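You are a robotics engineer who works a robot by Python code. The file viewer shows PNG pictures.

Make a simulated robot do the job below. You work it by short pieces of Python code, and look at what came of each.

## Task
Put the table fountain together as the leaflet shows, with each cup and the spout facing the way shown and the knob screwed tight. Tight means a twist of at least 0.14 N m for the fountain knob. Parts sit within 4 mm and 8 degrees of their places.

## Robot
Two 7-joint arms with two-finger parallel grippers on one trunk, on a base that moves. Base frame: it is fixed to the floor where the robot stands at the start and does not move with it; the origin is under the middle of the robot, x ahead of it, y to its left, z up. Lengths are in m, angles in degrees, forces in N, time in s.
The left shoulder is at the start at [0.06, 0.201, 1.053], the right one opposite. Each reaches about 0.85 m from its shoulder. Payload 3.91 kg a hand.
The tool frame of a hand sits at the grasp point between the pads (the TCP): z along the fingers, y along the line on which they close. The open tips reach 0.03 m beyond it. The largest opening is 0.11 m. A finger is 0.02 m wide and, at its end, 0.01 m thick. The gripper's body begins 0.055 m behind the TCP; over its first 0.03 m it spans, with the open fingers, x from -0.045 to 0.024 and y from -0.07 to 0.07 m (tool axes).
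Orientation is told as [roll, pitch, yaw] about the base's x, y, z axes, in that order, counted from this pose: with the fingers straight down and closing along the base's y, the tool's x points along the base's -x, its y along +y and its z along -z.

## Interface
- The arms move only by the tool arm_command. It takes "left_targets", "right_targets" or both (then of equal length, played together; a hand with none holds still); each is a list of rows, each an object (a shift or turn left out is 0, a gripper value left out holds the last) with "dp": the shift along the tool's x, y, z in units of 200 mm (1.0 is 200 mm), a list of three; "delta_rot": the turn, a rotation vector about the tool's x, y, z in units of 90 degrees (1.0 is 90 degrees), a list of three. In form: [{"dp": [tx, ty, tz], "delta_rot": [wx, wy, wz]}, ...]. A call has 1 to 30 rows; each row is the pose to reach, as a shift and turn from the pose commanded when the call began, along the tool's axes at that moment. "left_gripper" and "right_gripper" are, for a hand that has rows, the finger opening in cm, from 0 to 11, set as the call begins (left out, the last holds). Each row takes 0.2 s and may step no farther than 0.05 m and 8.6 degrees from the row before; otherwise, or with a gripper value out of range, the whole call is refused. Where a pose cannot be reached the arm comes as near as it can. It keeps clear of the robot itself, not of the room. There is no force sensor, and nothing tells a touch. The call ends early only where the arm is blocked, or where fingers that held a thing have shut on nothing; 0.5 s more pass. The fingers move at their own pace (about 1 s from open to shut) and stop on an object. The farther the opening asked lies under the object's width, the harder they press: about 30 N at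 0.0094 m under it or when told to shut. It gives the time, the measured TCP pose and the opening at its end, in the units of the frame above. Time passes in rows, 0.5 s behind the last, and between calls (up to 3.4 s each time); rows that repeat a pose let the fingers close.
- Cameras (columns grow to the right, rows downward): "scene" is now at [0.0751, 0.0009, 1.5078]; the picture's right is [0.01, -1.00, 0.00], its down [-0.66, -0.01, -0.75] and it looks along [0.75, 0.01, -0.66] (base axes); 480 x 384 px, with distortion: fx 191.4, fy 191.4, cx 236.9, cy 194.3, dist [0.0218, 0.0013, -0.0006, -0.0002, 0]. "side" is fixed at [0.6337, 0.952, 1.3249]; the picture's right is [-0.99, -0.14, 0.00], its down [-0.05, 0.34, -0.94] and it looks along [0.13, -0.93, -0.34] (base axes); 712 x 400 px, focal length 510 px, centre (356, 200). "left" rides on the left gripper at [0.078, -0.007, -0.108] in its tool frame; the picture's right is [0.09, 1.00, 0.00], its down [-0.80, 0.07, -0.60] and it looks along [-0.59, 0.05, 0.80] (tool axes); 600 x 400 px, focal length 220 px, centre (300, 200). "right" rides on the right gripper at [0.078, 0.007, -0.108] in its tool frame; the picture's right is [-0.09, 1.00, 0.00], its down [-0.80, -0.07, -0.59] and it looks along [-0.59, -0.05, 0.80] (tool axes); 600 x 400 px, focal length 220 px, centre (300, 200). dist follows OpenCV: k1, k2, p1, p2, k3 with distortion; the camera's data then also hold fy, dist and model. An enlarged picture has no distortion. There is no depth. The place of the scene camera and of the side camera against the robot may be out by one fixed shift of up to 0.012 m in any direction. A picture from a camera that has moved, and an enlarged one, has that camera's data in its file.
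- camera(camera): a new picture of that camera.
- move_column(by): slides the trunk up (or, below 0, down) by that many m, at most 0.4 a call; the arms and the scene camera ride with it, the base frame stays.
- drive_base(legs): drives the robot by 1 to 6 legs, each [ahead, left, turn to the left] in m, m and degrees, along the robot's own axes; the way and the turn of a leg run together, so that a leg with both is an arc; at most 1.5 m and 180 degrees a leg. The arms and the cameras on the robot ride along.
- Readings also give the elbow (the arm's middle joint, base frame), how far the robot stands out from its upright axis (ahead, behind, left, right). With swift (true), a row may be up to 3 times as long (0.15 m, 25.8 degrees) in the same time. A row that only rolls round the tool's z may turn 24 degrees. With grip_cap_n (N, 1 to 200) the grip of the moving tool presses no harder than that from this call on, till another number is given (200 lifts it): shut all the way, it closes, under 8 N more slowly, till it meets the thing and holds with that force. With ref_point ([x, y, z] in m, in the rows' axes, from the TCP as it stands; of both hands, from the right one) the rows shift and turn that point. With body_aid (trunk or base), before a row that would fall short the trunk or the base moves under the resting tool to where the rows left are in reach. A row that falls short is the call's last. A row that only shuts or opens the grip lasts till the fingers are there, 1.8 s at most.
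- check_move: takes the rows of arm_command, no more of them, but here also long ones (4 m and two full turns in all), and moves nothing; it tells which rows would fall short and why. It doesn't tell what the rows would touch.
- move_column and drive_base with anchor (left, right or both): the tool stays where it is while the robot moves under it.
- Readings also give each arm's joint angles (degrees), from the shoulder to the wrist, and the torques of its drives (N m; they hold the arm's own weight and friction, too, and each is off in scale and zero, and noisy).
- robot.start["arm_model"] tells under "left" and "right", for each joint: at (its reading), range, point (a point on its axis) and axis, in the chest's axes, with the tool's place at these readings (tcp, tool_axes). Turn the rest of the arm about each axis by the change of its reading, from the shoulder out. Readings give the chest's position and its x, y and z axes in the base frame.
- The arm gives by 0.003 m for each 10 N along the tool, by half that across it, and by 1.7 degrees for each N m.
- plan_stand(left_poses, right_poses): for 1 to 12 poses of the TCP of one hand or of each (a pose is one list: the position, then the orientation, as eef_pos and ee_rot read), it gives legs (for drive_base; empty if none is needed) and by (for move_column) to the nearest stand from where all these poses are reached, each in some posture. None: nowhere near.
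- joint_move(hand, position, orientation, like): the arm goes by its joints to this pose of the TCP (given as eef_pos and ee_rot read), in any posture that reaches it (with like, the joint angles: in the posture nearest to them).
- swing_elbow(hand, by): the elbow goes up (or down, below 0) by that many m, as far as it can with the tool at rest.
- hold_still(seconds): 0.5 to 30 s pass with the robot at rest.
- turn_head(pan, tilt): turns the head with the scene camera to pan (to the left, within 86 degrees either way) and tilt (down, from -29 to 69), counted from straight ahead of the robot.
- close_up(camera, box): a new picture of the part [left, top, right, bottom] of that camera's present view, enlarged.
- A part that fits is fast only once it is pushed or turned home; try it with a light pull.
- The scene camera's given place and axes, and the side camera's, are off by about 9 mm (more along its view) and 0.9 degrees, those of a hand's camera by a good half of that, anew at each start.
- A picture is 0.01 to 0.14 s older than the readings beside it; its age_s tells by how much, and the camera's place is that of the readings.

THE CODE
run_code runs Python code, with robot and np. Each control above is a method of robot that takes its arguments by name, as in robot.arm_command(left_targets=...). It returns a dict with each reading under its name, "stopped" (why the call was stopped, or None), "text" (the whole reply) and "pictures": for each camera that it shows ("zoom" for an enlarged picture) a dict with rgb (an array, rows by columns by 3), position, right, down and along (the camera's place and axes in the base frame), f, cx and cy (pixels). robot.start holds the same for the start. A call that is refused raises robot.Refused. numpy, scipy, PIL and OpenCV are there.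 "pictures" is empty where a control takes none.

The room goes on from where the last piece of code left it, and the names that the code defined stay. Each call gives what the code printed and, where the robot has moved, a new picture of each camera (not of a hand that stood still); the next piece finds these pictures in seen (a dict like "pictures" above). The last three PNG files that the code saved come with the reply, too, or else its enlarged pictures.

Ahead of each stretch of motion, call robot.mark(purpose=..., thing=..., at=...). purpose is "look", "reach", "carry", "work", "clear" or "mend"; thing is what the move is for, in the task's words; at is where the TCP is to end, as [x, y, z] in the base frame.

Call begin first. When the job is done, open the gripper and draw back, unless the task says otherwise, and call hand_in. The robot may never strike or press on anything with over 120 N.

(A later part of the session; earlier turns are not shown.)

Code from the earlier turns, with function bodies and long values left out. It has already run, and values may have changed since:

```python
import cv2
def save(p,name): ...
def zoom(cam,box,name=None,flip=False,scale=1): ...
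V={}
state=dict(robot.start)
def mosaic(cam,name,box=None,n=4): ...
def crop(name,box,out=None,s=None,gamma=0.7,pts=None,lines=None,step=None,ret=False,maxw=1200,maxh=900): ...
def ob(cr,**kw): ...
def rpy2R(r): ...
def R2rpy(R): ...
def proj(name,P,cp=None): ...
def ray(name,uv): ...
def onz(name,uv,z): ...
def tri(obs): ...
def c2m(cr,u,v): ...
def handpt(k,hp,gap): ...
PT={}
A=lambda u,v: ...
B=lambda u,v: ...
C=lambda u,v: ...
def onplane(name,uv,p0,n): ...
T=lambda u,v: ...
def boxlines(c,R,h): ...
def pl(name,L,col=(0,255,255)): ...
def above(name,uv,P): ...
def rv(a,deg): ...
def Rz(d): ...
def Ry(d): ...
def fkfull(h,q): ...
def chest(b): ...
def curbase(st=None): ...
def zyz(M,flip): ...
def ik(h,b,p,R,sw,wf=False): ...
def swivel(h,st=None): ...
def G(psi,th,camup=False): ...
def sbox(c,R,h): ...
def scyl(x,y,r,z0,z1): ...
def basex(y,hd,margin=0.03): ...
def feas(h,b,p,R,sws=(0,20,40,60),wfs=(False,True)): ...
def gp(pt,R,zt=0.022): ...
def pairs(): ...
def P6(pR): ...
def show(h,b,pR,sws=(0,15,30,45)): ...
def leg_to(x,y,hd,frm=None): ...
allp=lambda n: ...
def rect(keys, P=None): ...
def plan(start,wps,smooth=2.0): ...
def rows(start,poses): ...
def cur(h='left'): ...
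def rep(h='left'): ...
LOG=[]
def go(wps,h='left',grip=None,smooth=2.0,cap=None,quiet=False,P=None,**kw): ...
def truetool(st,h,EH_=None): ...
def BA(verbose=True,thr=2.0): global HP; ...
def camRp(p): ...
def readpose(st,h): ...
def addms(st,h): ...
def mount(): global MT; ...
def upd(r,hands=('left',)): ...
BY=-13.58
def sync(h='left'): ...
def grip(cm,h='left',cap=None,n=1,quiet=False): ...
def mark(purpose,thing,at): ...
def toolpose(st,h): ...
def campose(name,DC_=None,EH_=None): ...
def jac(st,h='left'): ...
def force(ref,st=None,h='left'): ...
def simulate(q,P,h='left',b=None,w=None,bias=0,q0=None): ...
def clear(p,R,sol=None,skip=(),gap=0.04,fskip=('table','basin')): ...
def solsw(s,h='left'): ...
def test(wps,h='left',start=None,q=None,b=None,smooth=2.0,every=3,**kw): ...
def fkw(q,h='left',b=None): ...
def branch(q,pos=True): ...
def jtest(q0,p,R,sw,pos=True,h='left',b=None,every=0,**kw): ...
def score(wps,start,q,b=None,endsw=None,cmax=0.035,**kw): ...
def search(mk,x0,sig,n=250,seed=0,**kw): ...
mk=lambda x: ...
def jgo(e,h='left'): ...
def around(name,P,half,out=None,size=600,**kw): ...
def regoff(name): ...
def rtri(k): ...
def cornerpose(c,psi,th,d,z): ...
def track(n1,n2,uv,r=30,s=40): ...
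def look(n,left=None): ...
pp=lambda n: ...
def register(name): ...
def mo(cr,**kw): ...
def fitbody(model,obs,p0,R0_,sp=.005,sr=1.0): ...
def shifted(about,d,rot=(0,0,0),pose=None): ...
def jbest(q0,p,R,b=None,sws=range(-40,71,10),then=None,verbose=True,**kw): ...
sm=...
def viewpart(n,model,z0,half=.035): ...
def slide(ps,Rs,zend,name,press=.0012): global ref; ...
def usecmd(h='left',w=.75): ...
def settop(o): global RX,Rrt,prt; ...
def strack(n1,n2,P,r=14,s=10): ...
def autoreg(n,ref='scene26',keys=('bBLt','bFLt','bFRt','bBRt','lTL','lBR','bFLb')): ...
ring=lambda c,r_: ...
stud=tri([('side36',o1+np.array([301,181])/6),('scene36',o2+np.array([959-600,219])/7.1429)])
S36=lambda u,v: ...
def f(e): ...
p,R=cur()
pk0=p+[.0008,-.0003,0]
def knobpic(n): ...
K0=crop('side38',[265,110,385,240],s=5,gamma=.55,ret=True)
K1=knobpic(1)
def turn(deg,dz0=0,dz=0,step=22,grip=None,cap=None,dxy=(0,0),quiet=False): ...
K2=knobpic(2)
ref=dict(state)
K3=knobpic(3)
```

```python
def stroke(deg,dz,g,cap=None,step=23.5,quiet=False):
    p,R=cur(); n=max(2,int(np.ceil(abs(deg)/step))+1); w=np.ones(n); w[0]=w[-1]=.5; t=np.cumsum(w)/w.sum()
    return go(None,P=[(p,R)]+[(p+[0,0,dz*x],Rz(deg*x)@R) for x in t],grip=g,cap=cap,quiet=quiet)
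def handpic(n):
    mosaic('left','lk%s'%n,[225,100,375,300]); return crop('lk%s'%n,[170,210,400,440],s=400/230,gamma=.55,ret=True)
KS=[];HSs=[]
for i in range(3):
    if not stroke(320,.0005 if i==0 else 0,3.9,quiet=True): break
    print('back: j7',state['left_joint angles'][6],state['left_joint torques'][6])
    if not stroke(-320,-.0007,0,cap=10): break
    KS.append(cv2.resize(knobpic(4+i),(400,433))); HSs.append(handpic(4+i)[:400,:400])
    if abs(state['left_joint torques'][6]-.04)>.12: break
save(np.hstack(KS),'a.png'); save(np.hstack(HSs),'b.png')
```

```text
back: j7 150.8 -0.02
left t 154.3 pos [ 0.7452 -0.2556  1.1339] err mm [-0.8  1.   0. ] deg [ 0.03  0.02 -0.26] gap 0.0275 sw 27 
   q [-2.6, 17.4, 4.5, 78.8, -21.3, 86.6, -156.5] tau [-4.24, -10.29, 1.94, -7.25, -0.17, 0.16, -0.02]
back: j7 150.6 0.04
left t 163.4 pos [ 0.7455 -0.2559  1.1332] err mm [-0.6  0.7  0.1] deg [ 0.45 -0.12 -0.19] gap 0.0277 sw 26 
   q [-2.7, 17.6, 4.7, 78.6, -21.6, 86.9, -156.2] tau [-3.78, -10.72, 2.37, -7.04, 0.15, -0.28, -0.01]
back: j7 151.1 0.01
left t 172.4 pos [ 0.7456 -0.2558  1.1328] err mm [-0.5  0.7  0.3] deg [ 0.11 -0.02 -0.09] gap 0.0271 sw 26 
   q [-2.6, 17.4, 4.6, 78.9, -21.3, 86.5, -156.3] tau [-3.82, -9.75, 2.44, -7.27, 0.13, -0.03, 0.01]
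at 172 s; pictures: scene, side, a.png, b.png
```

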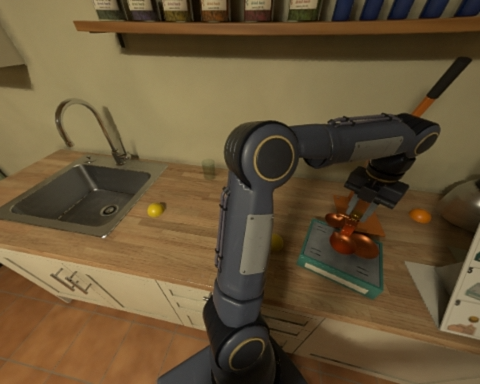

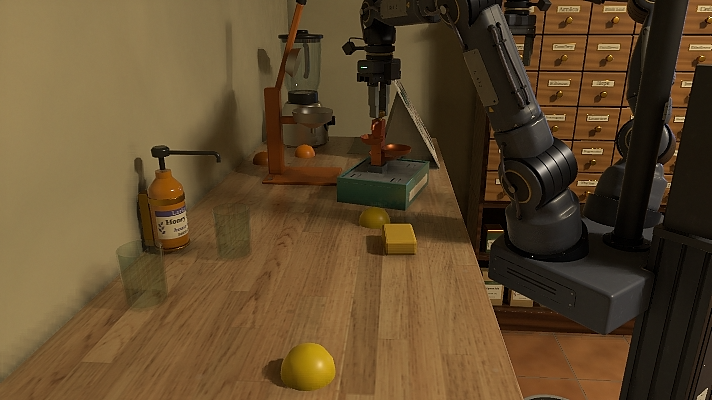

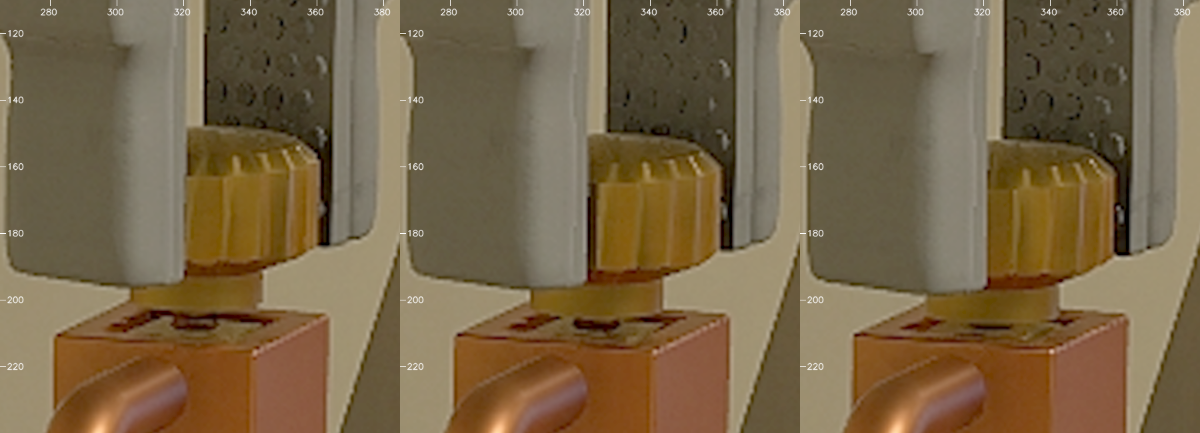

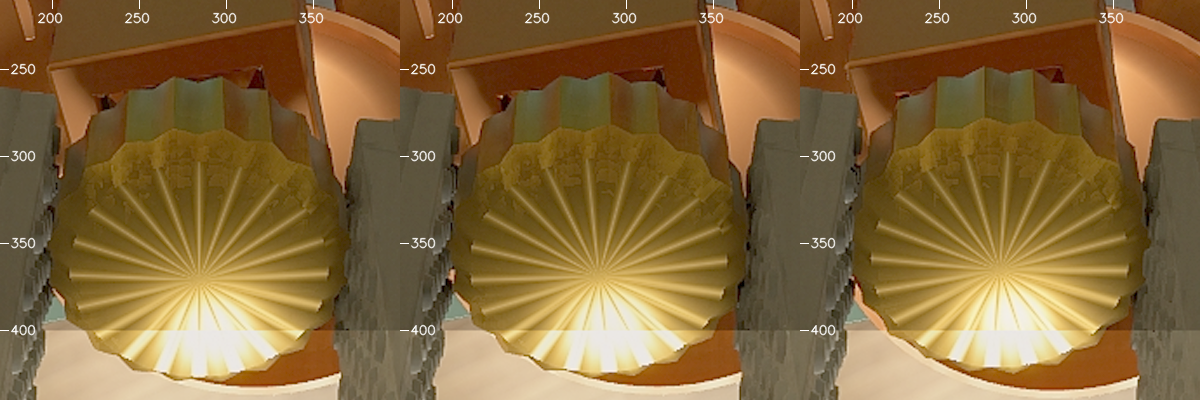

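```python
stroke(320,0,3.9,quiet=True); T0=[state['left_joint torques'][6]]
Ka=knobpic('7a')
stroke(-320,-.0008,0,cap=8)
Kb=knobpic(7); save(np.hstack([crop('sk%s'%n,[290,180,360,225],s=8.5,gamma=.55,ret=True) for n in('7a',7)]),'a.png')
save(np.hstack([crop(n,[290,180,360,225],s=8.5,gamma=.55,ret=True) for n in('sk1','sk3')]),'b.png')
print([(r['clock'],r['left_joint torques'][6]) for r,_ in LOG[-16:]], np.mean([r['left_joint torques'][6] for r,_ in LOG]),np.std([r['left_joint torques'][6] for r,_ in LOG]))
```

```text
left t 181.1 pos [ 0.7462 -0.2562  1.1319] err mm [0.1 0.4 0.2] deg [ 0.37 -0.13  0.24] gap 0.0278 sw 26 
   q [-2.7, 17.6, 4.4, 78.8, -21.6, 86.5, -155.9] tau [-4.72, -10.51, 2.71, -6.59, 0.36, -0.4, -0.09]
[(126.1, -0.01), (131.3, 0.03), (132.5, 0.02), (134.6, 0.07), (140.2, 0.01), (141.2, 0.05), (143.6, 0.01), (145.5, 0.01), (149.6, -0.02), (154.3, -0.02), (158.5, 0.04), (163.4, -0.01), (167.5, 0.01), (172.4, 0.01), (176.5, -0.02), (181.1, -0.09)] 0.03027777777777778 0.04136464614398731
at 181 s; pictures: scene, side, a.png, b.png
```

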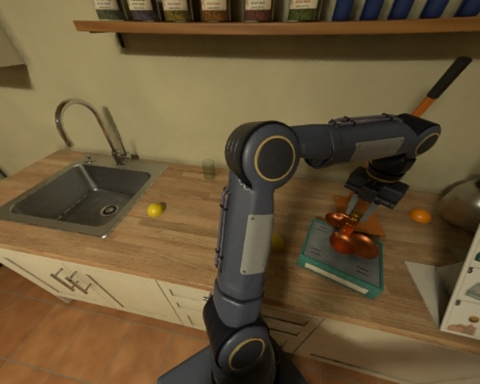

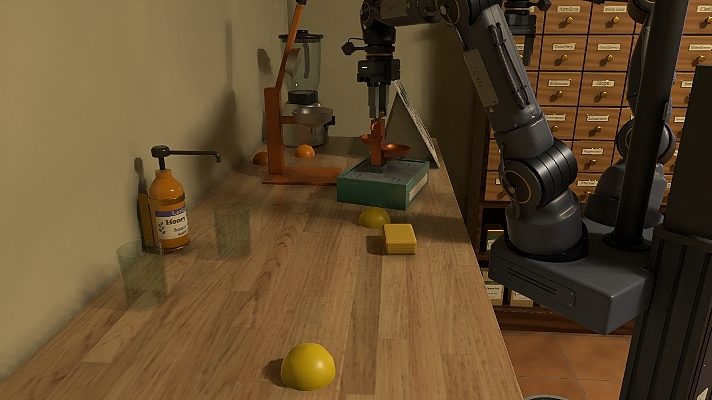

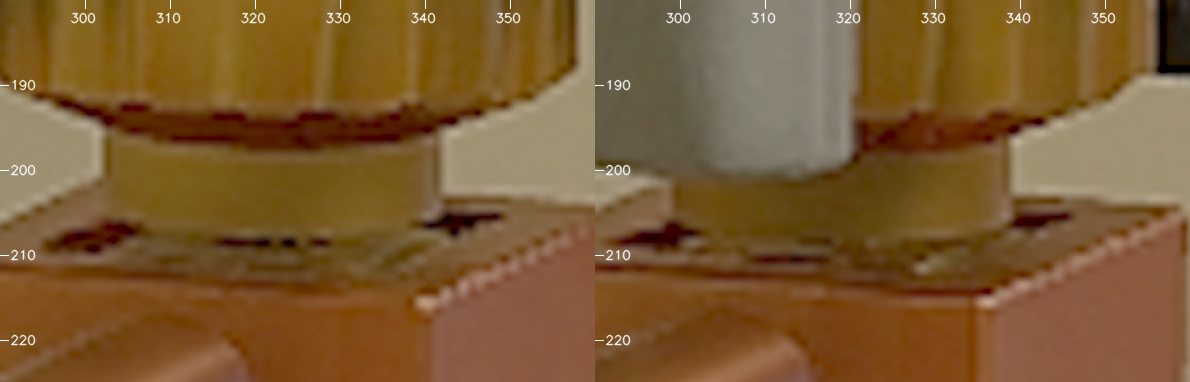

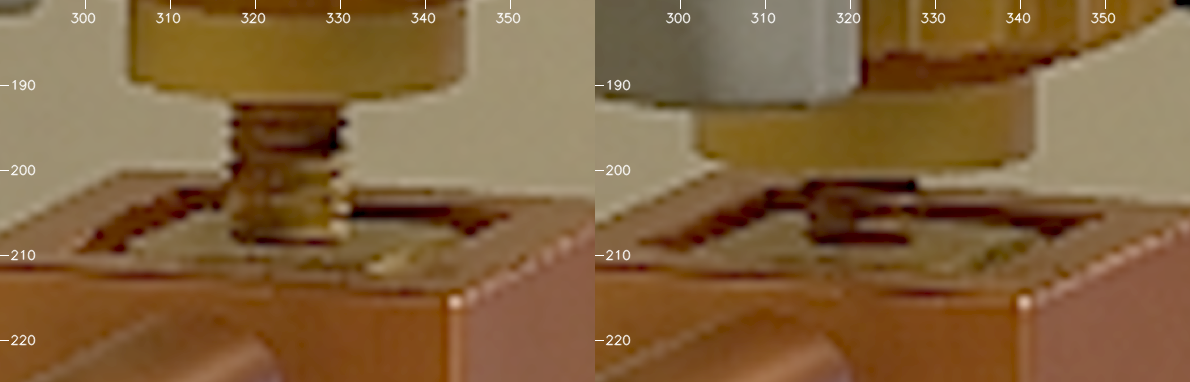

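```python
look(39,[150,0,450,300])
save(np.hstack([crop(n,[30,100,700,780],s=.9,gamma=.55,ret=True) for n in('side38','side39')]),'a.png')
print([(k,(strack('side38','side39',PT[k])[0]-proj('side39',PT[k])).round(2)) for k in('bFLt','bFRt','bBLt','bFLb')])
crop('left39',[200,50,1100,900],'b.png',s=1,gamma=.6)
```

```text
[('bFLt', array([0.  , 0.04])), ('bFRt', array([-0.01,  0.02])), ('bBLt', array([-0.83,  0.81])), ('bFLb', array([-0.08,  0.02]))]
b.png left39 origin 200 50 scale 1
at 181 s; pictures: a.png, b.png
```

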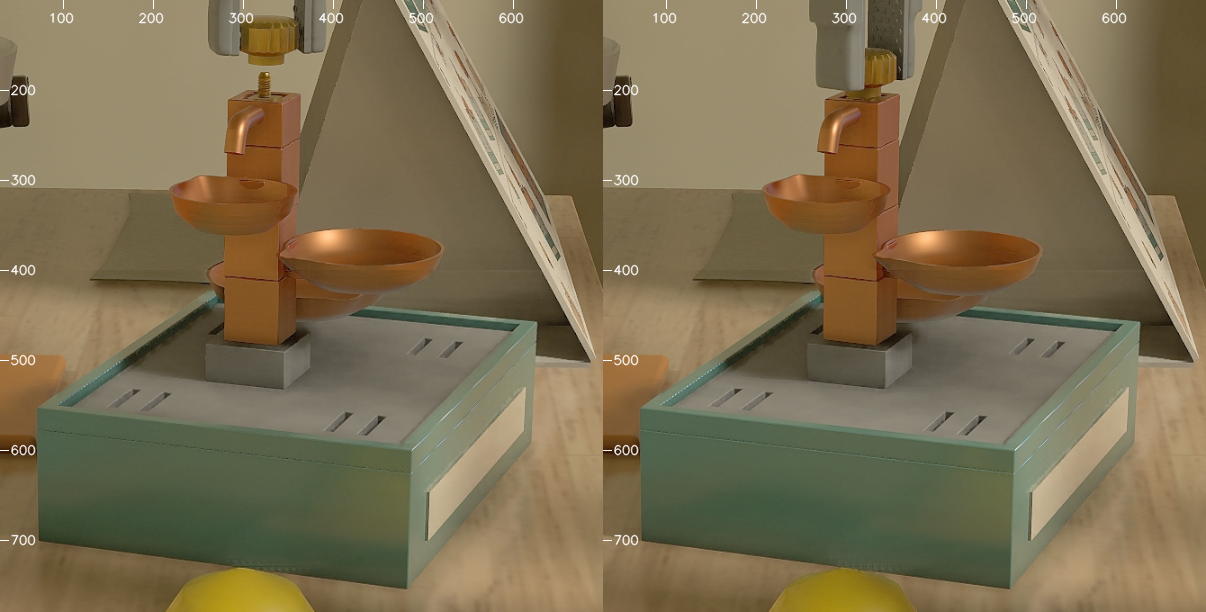

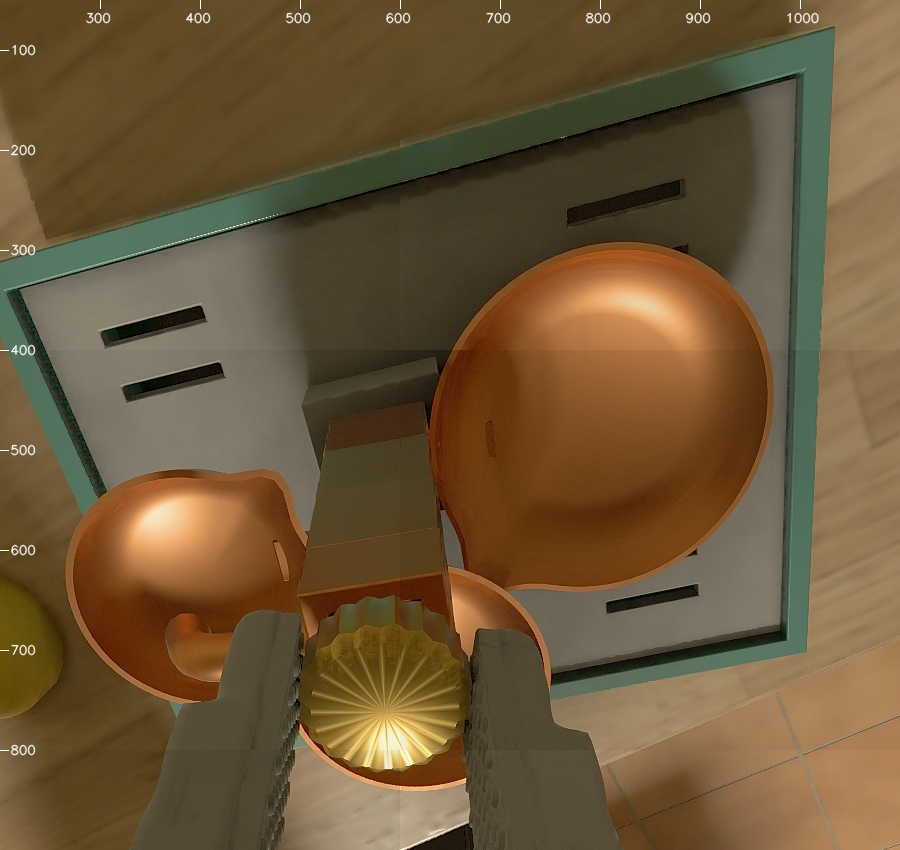

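```python
stroke(95,.0005,3.9); Ha=handpic('8a'); knobpic('8a')
stroke(-35,0,0,cap=18,step=8); Hb=handpic('8b'); look(40)
save(np.hstack([Ha[:400],Hb[:400]]),'a.png')
save(np.hstack([crop(n,[200,120,540,500],s=1.75,gamma=.55,ret=True) for n in('side39','side40')]),'b.png')
print([(k,(strack('side38','side40',PT[k])[0]-proj('side40',PT[k])).round(2)) for k in('bFLt','bFRt','bFLb')])
```

```text
left t 183.4 pos [ 0.7454 -0.2569  1.1311] err mm [-0.7 -0.3 -1. ] deg [0.17 0.05 0.19] gap 0.0385 sw 21 
   q [-11.6, 17.6, -7.5, 79.0, -17.9, 85.4, -63.6] tau [-3.88, -9.25, 1.28, -7.29, 0.01, 0.03, -0.03]
left t 185.9 pos [ 0.7453 -0.2563  1.1316] err mm [-0.7  0.2 -0.5] deg [0.39 0.42 0.21] gap 0.0273 sw 24 
   q [-7.6, 17.7, -2.3, 78.6, -19.2, 86.3, -97.6] tau [-3.16, -9.75, 1.15, -6.4, -0.2, -0.35, -0.21]
[('bFLt', array([0.02, 0.06])), ('bFRt', array([-0.  ,  0.02])), ('bFLb', array([-0.07,  0.01]))]
at 186 s; pictures: scene, left, side, a.png, b.png
```

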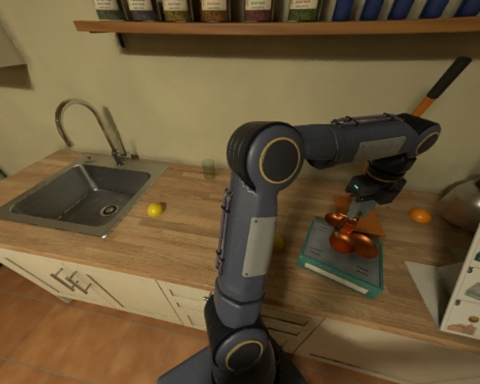

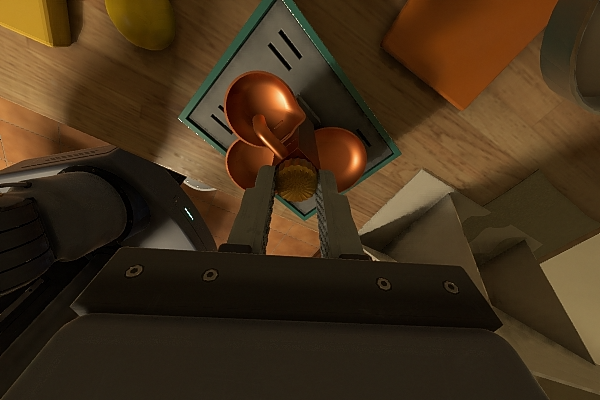

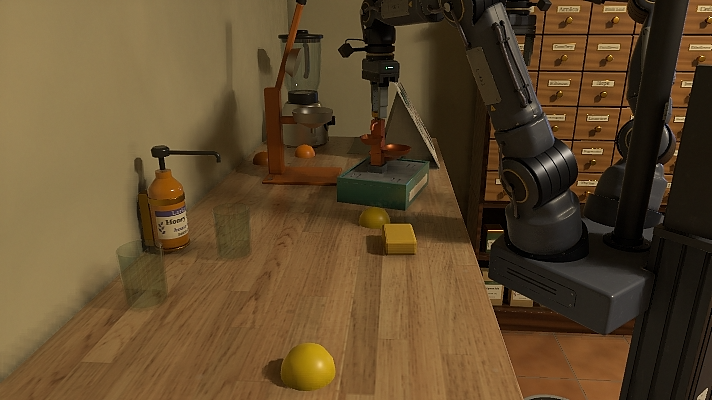

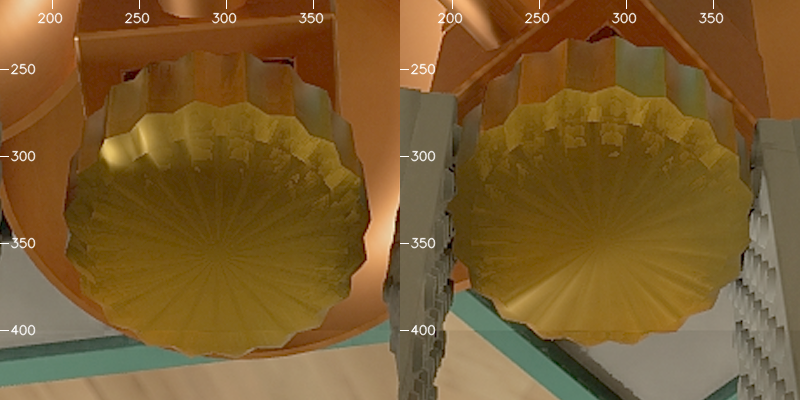

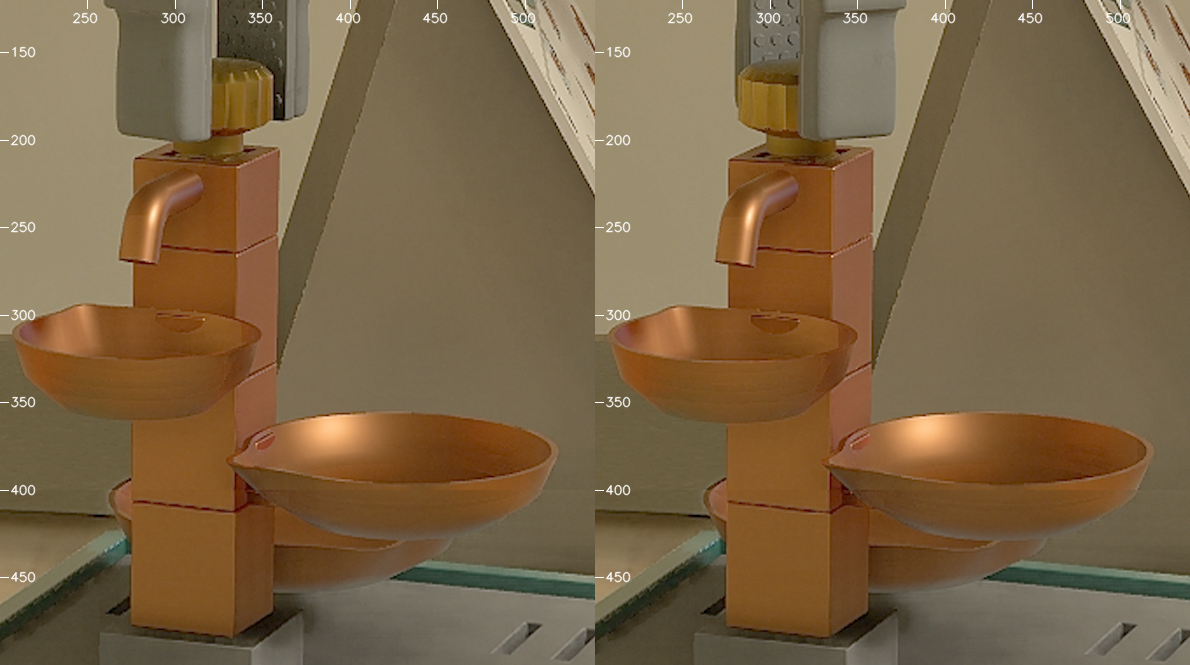

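```python
r=robot.check_move(left_targets=[{'dp':[0,0,0]}]); print([k for k in r.keys()], r.get('left_joint torques'))
autoreg('scene40')
def stackpts(n): return [proj(n,np.array([.7458,-.2531,z])+Rz(BY)@sm[k]) for z in(.9853,1.0153,1.0453,1.0753,1.095) for k in('FLb','FRb','BLb')]
crop('side40',[250,140,400,330],'a.png',s=5,gamma=.55,pts=stackpts('side40'))
crop('side40',[250,330,400,520],'b.png',s=5,gamma=.55,pts=stackpts('side40'))
crop('scene40',[290,180,530,440],'c.png',s=3.6,gamma=.55,pts=stackpts('scene40'))
```

```text
['stopped', 'text', 'every row is in reach', 'pictures'] None
scene40 ['bFRt', 'bBRt', 'lTL', 'lBR', 'bFLb']
reg scene40 [-0.  -0.  -0.2] [-0.    0.02  0.  ] max res 0.4
a.png side40 origin 250 140 scale 5
b.png side40 origin 250 330 scale 5
c.png scene40 origin 290 180 scale 3.6
at 186 s; pictures: scene, side, a.png, b.png, c.png
```

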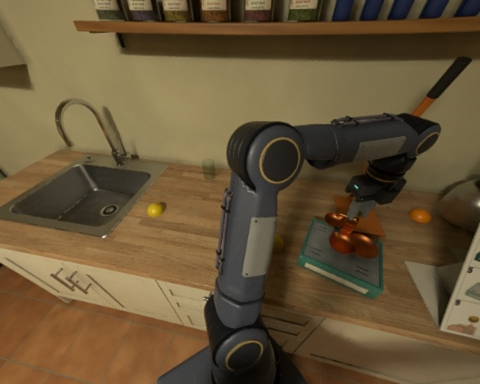

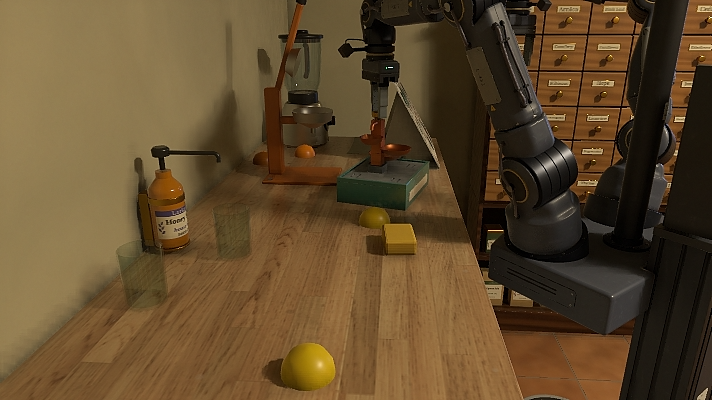

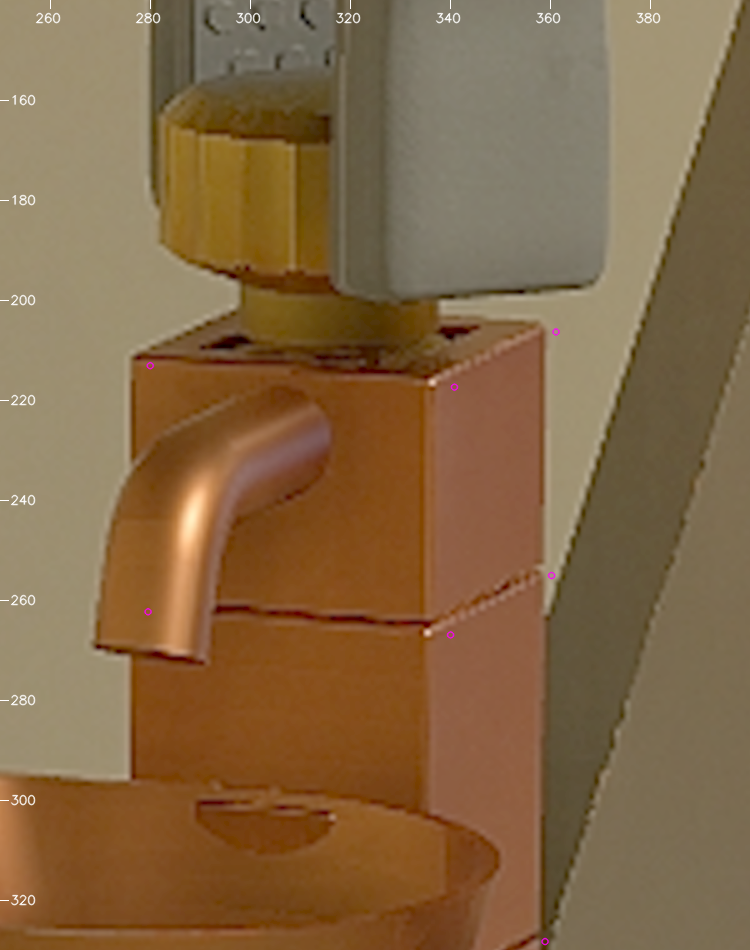

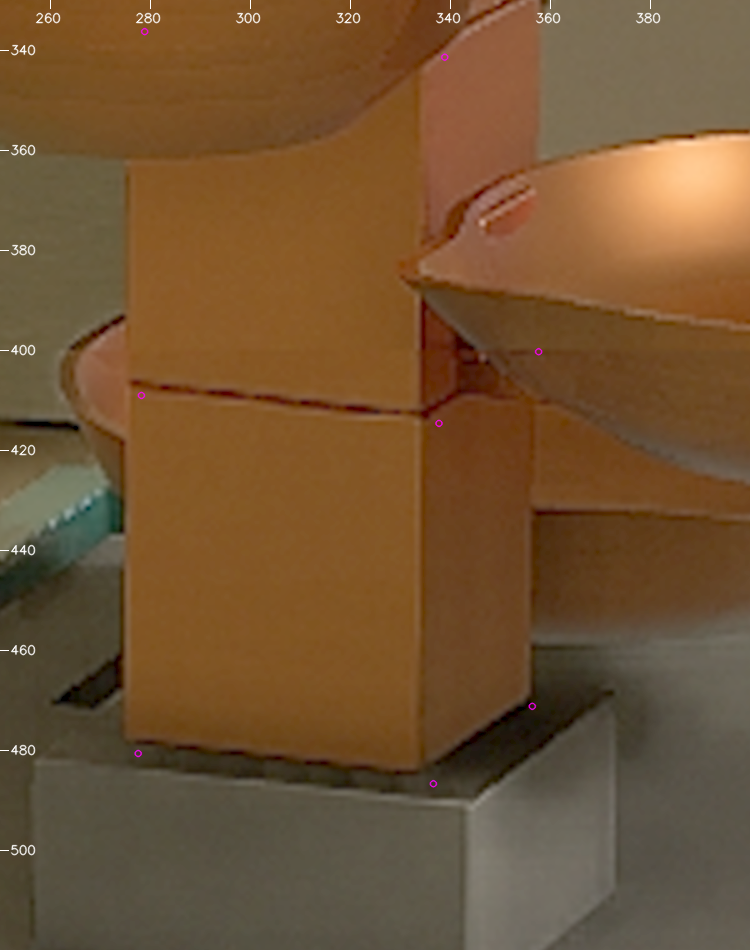

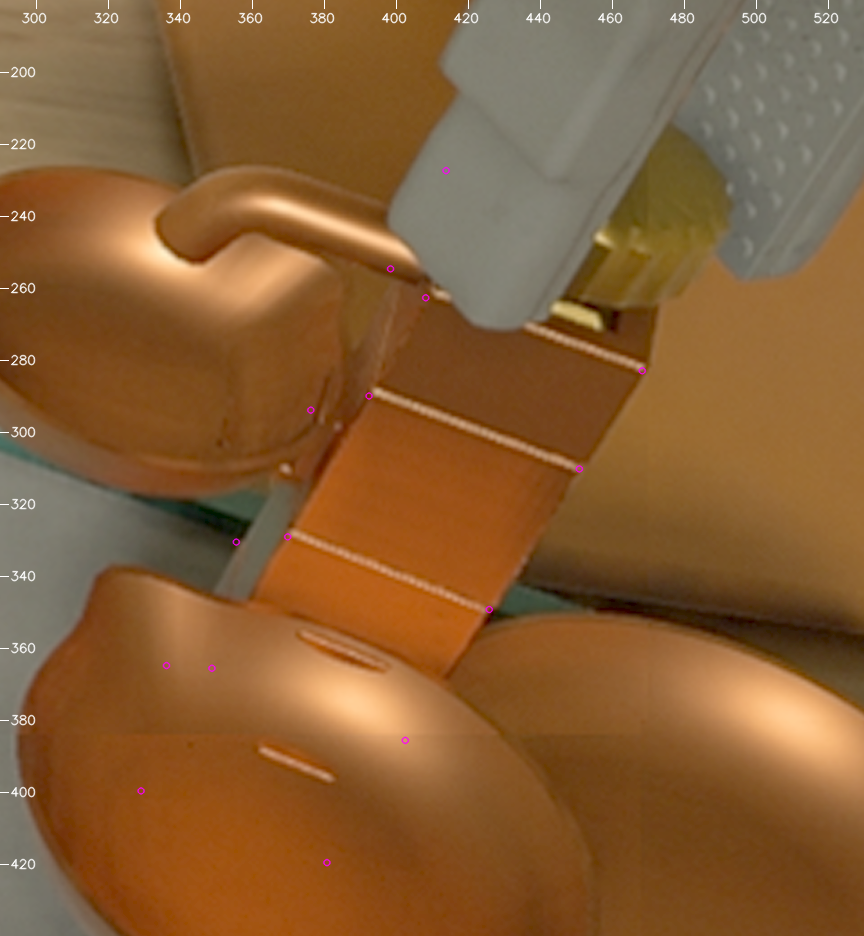

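```python
r=upd(robot.hold_still(seconds=0.5)); print(r['left_joint torques'],r['left_joint angles'])
```

```text
[-3.48, -9.44, 1.17, -6.55, -0.31, -0.24, -0.12] [-7.6, 17.6, -2.3, 78.6, -19.1, 86.3, -97.6]
at 186 s; pictures: scene, side
```

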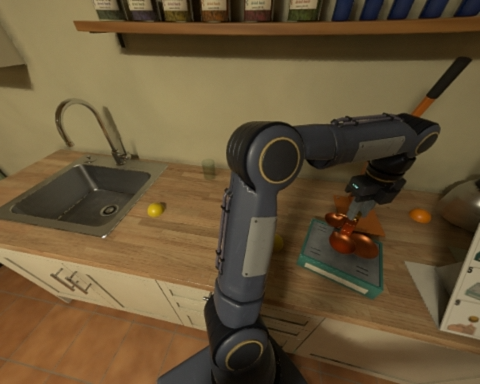

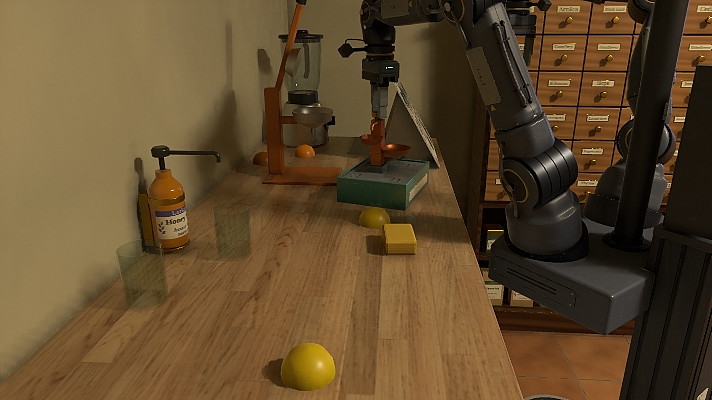

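```python
Ha=handpic('9a')
stroke(-14,0,0,cap=23,step=5); Hb=handpic('9b'); look(41)
save(np.hstack([crop(n,[170,210,400,440],s=2.6,gamma=.55,ret=True) for n in('lk9a','lk9b')]),'a.png')
save(np.hstack([crop(n,[250,140,400,330],s=4,gamma=.55,ret=True) for n in('side40','side41')]),'b.png')
print([(k,(strack('side38','side41',PT[k])[0]-proj('side41',PT[k])).round(2)) for k in('bFLt','bFRt','bFLb')])
```

```text
left t 187.7 pos [ 0.7449 -0.2552  1.1317] err mm [-1.2  1.4 -0.4] deg [0.22 0.41 0.36] gap 0.0269 sw 24 
   q [-6.1, 17.6, -0.3, 78.7, -19.8, 86.4, -111.2] tau [-3.76, -9.73, 2.1, -7.6, -0.08, -0.31, -0.01]
[('bFLt', array([0.03, 0.07])), ('bFRt', array([0.  , 0.02])), ('bFLb', array([-0.1 ,  0.01]))]
at 188 s; pictures: scene, left, side, a.png, b.png
```

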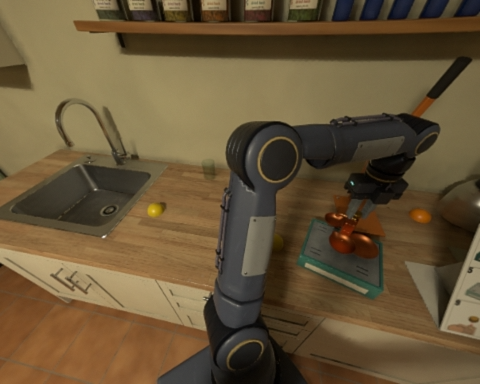

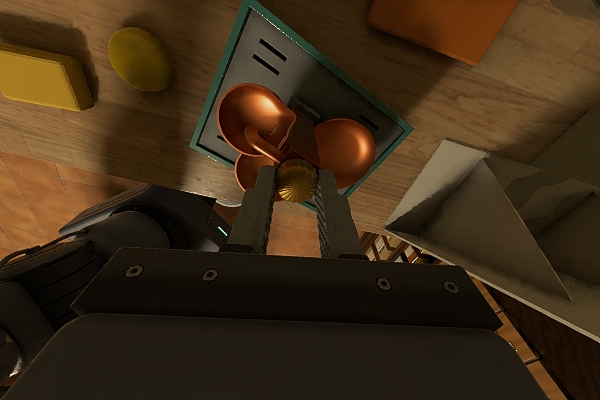

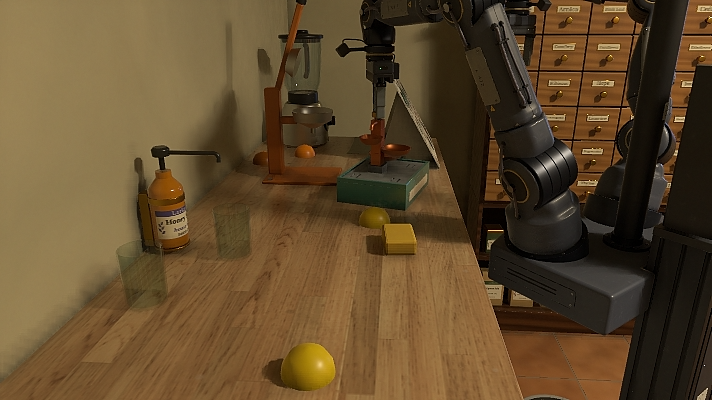

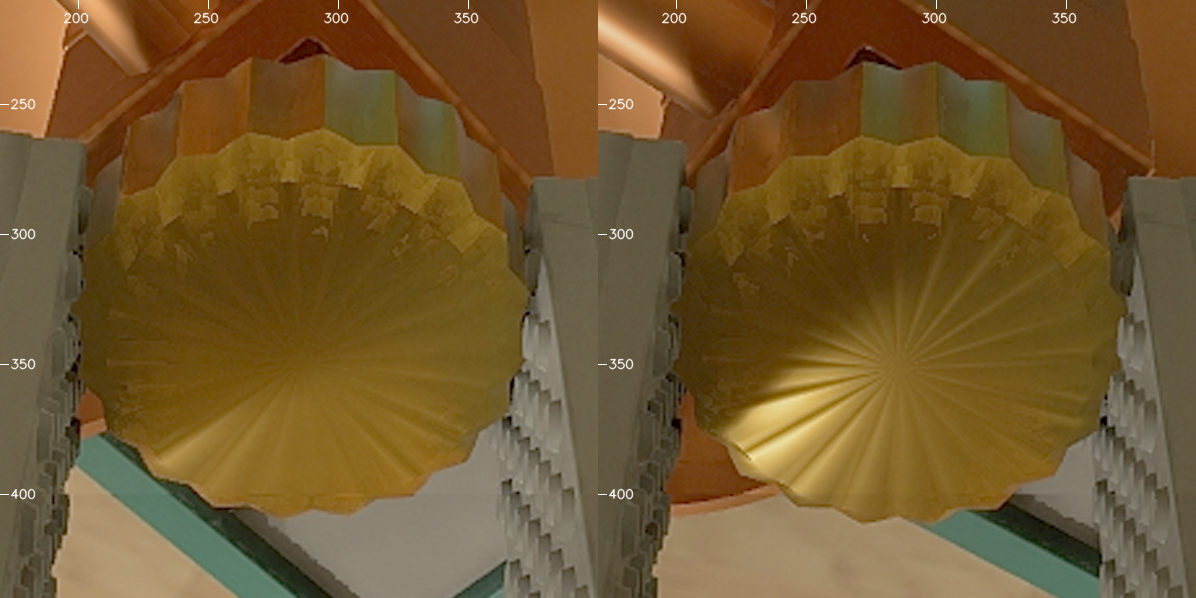

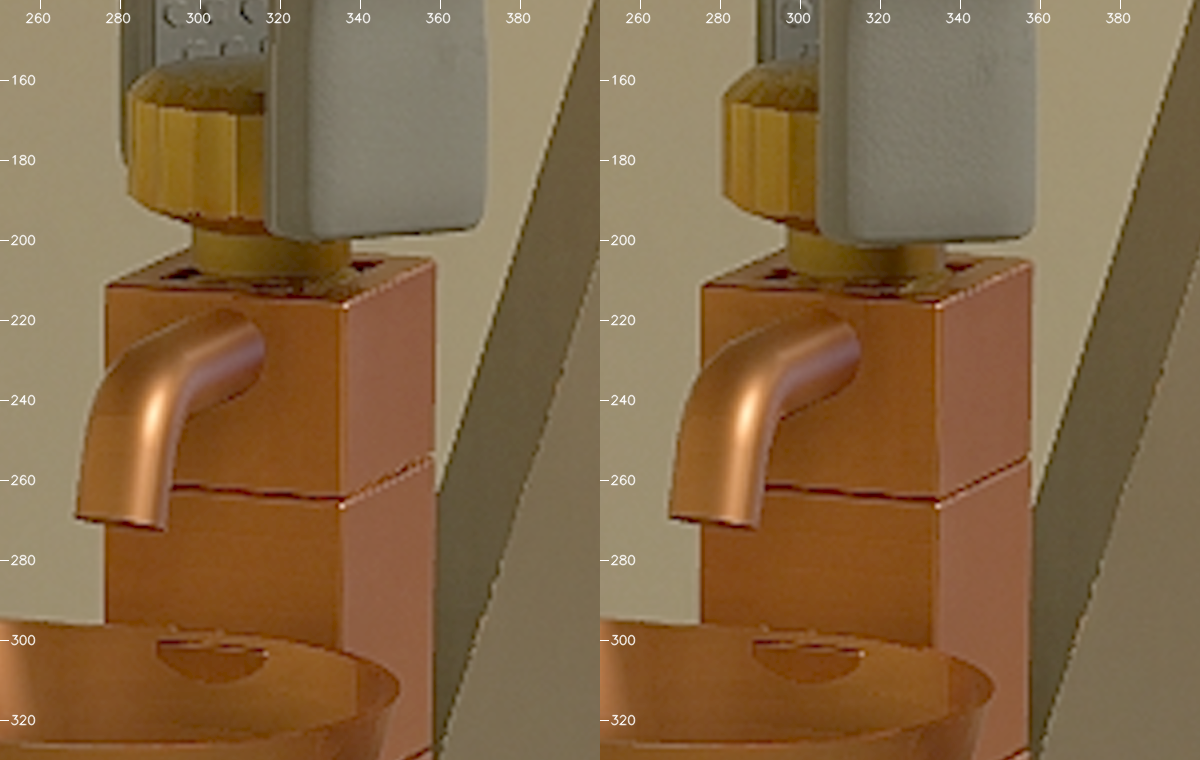

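```python
from scipy.ndimage import map_coordinates
from scipy.optimize import minimize
def toolproj(n,X):
    p,R=truetool(V[n]['state'],'left'); return proj(n,X@R.T+p)
def phase(n,z=.0162):
    g=cv2.cvtColor(V[n]['rgb'],cv2.COLOR_RGB2GRAY).astype(float); g=np.log(g+10); a=np.linspace(0,2*np.pi,400,endpoint=False); rr=np.linspace(.0025,.009,14)
    def H(c):
        X=np.stack([c[0]+rr[:,None]*np.cos(a),c[1]+rr[:,None]*np.sin(a),z+0*rr[:,None]*a],-1); u=toolproj(n,X)-.5
        return (map_coordinates(g,[u[...,1],u[...,0]],order=1)*np.exp(-20j*a)).mean()
    G_=[(abs(H((x,y))),x,y) for x in np.arange(-.004,.004,.0002) for y in np.arange(-.002,.0025,.0002)]; _,x,y=max(G_)
    s=minimize(lambda c:-abs(H(c*1e-3)),[x*1e3,y*1e3],method='Nelder-Mead'); h=H(s.x*1e-3); return s.x,abs(h),np.degrees(-np.angle(h))/20
def topview(n,z,c=(0,0),half=.02,size=400):
    t=np.linspace(-half,half,size); X=np.stack([c[0]-t[:,None]+0*t,c[1]+t+0*t[:,None],z+0*t[:,None]*t],-1); u=(toolproj(n,X)-.5).astype(np.float32)
    im=cv2.remap(V[n]['rgb'],u[...,0],u[...,1],cv2.INTER_CUBIC); return (255*(im/255.)**.55).astype(np.uint8)
PH={}
for n in['left37','left38','lk3','lk4','lk5','lk6','left39','lk8a','lk8b','lk9a','lk9b']:
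    c,m,ph=phase(n); PH[n]=c; R=toolpose(V[n]['state'],'left')[1]; hd=np.degrees(np.arctan2(-R[1,0],-R[0,0]))
    print(n,'centre',c.round(2),'amp',round(m,4),'phase in hand',round(ph%18,1),'heading',round(hd,1),'world phase',round((hd-ph)%18,1),'gap',V[n]['state']['left_finger_gap'])
save(np.vstack([np.hstack([topview(n,.0162,PH[n]*1e-3,.017,500) for n in row]) for row in(('lk8a','lk8b'),('lk9a','lk9b'))]),'a.png')
save(np.hstack([crop(n,[278,150,328,205],s=10,gamma=.55,ret=True) for n in('side40','side41')]),'b.png')
```

```text
left37 centre [0.46 0.  ] amp 0.0843 phase in hand 17.7 heading 165.1 world phase 3.4 gap 0.0276
left38 centre [0. 0.] amp 0.0253 phase in hand 3.5 heading 108.1 world phase 14.6 gap 0.0276
lk3 centre [0.87 0.16] amp 0.0651 phase in hand 16.8 heading 148.0 world phase 5.2 gap 0.0276
lk4 centre [-0.79  0.22] amp 0.0681 phase in hand 12.6 heading 147.7 world phase 9.1 gap 0.0275
lk5 centre [-0.37  0.16] amp 0.0679 phase in hand 7.7 heading 147.8 world phase 14.1 gap 0.0277
lk6 centre [0.33 0.2 ] amp 0.0672 phase in hand 16.2 heading 147.9 world phase 5.7 gap 0.0271
left39 centre [0.92 0.13] amp 0.0648 phase in hand 10.1 heading 148.2 world phase 12.2 gap 0.0278
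lk8a centre [2.1 2.1] amp 0.0083 phase in hand 9.6 heading -116.8 world phase 17.5 gap 0.0385
lk8b centre [3.43 0.4 ] amp 0.0082 phase in hand 6.1 heading -151.8 world phase 4.1 gap 0.0273
lk9a centre [3.5  0.46] amp 0.0082 phase in hand 6.2 heading -151.7 world phase 4.0 gap 0.0273
lk9b centre [2.35 0.  ] amp 0.0327 phase in hand 9.5 heading -165.6 world phase 4.9 gap 0.0269
at 188 s; pictures: a.png, b.png
```

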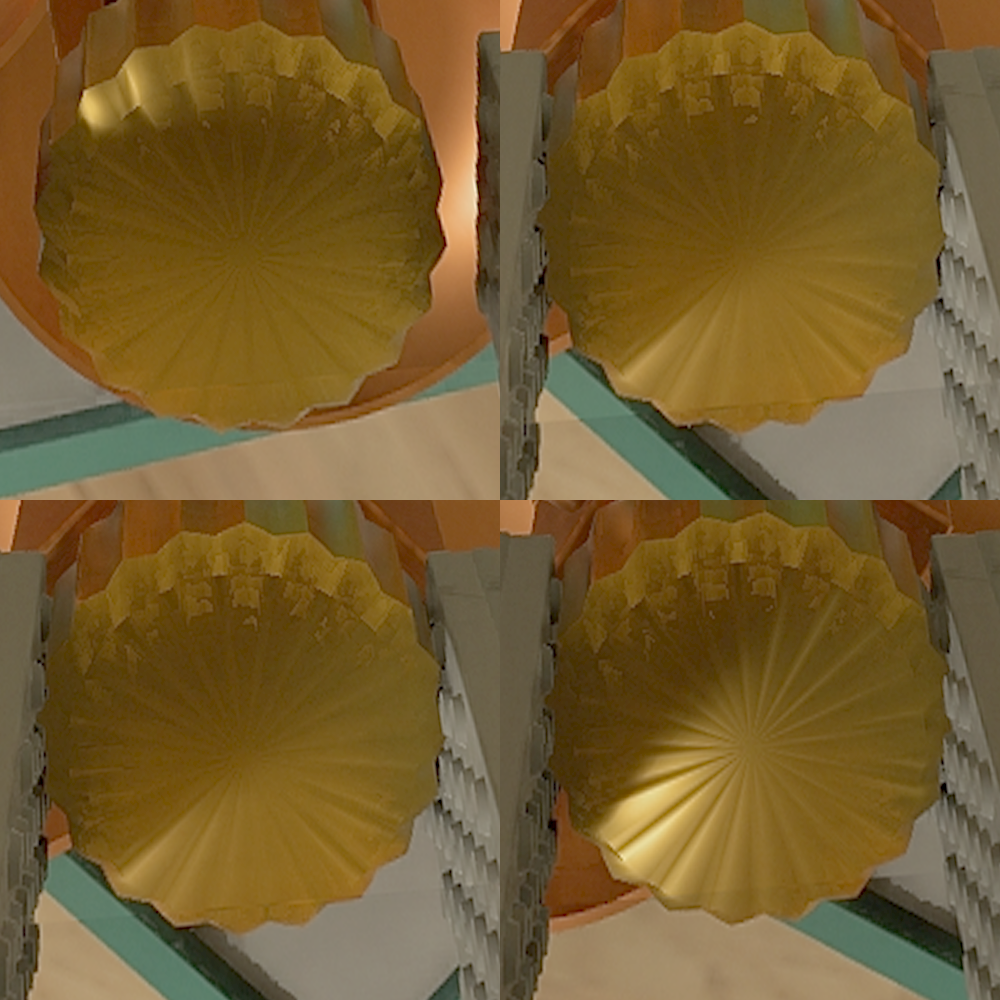

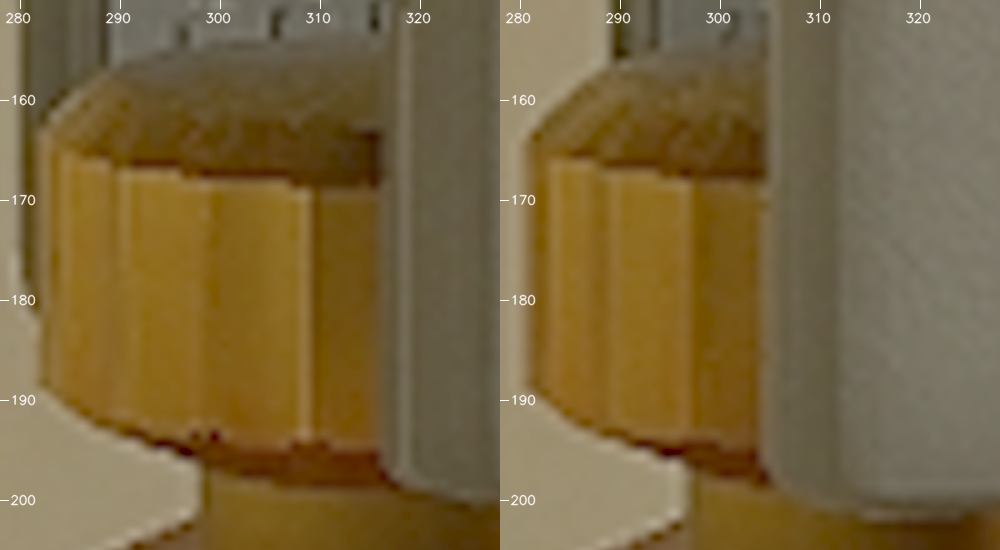

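```python
turn(-10,step=4,grip=0,cap=21); handpic('10'); look(42)
save(np.hstack([crop(n,[170,210,400,440],s=2.6,gamma=.55,ret=True) for n in('lk9b','lk10')]),'a.png')
save(np.hstack([crop(n,[250,140,400,330],s=4,gamma=.55,ret=True) for n in('side41','side42')]),'b.png')
print([(k,(strack('side38','side42',PT[k])[0]-proj('side42',PT[k])).round(2)) for k in('bFLt','bFRt','bFLb')])
```

```text
left t 188.7 pos [ 0.7451 -0.2554  1.1319] err mm [-0.9  1.2 -0.2] deg [0.13 0.24 0.61] gap 0.0268 sw 25 
   q [-5.0, 17.5, 1.1, 78.8, -20.2, 86.3, -120.5] tau [-4.44, -10.33, 2.64, -7.26, 0.06, -0.62, -0.33]
[('bFLt', array([0.04, 0.09])), ('bFRt', array([-0.  ,  0.02])), ('bFLb', array([-0.1 ,  0.01]))]
at 189 s; pictures: scene, left, side, a.png, b.png
```

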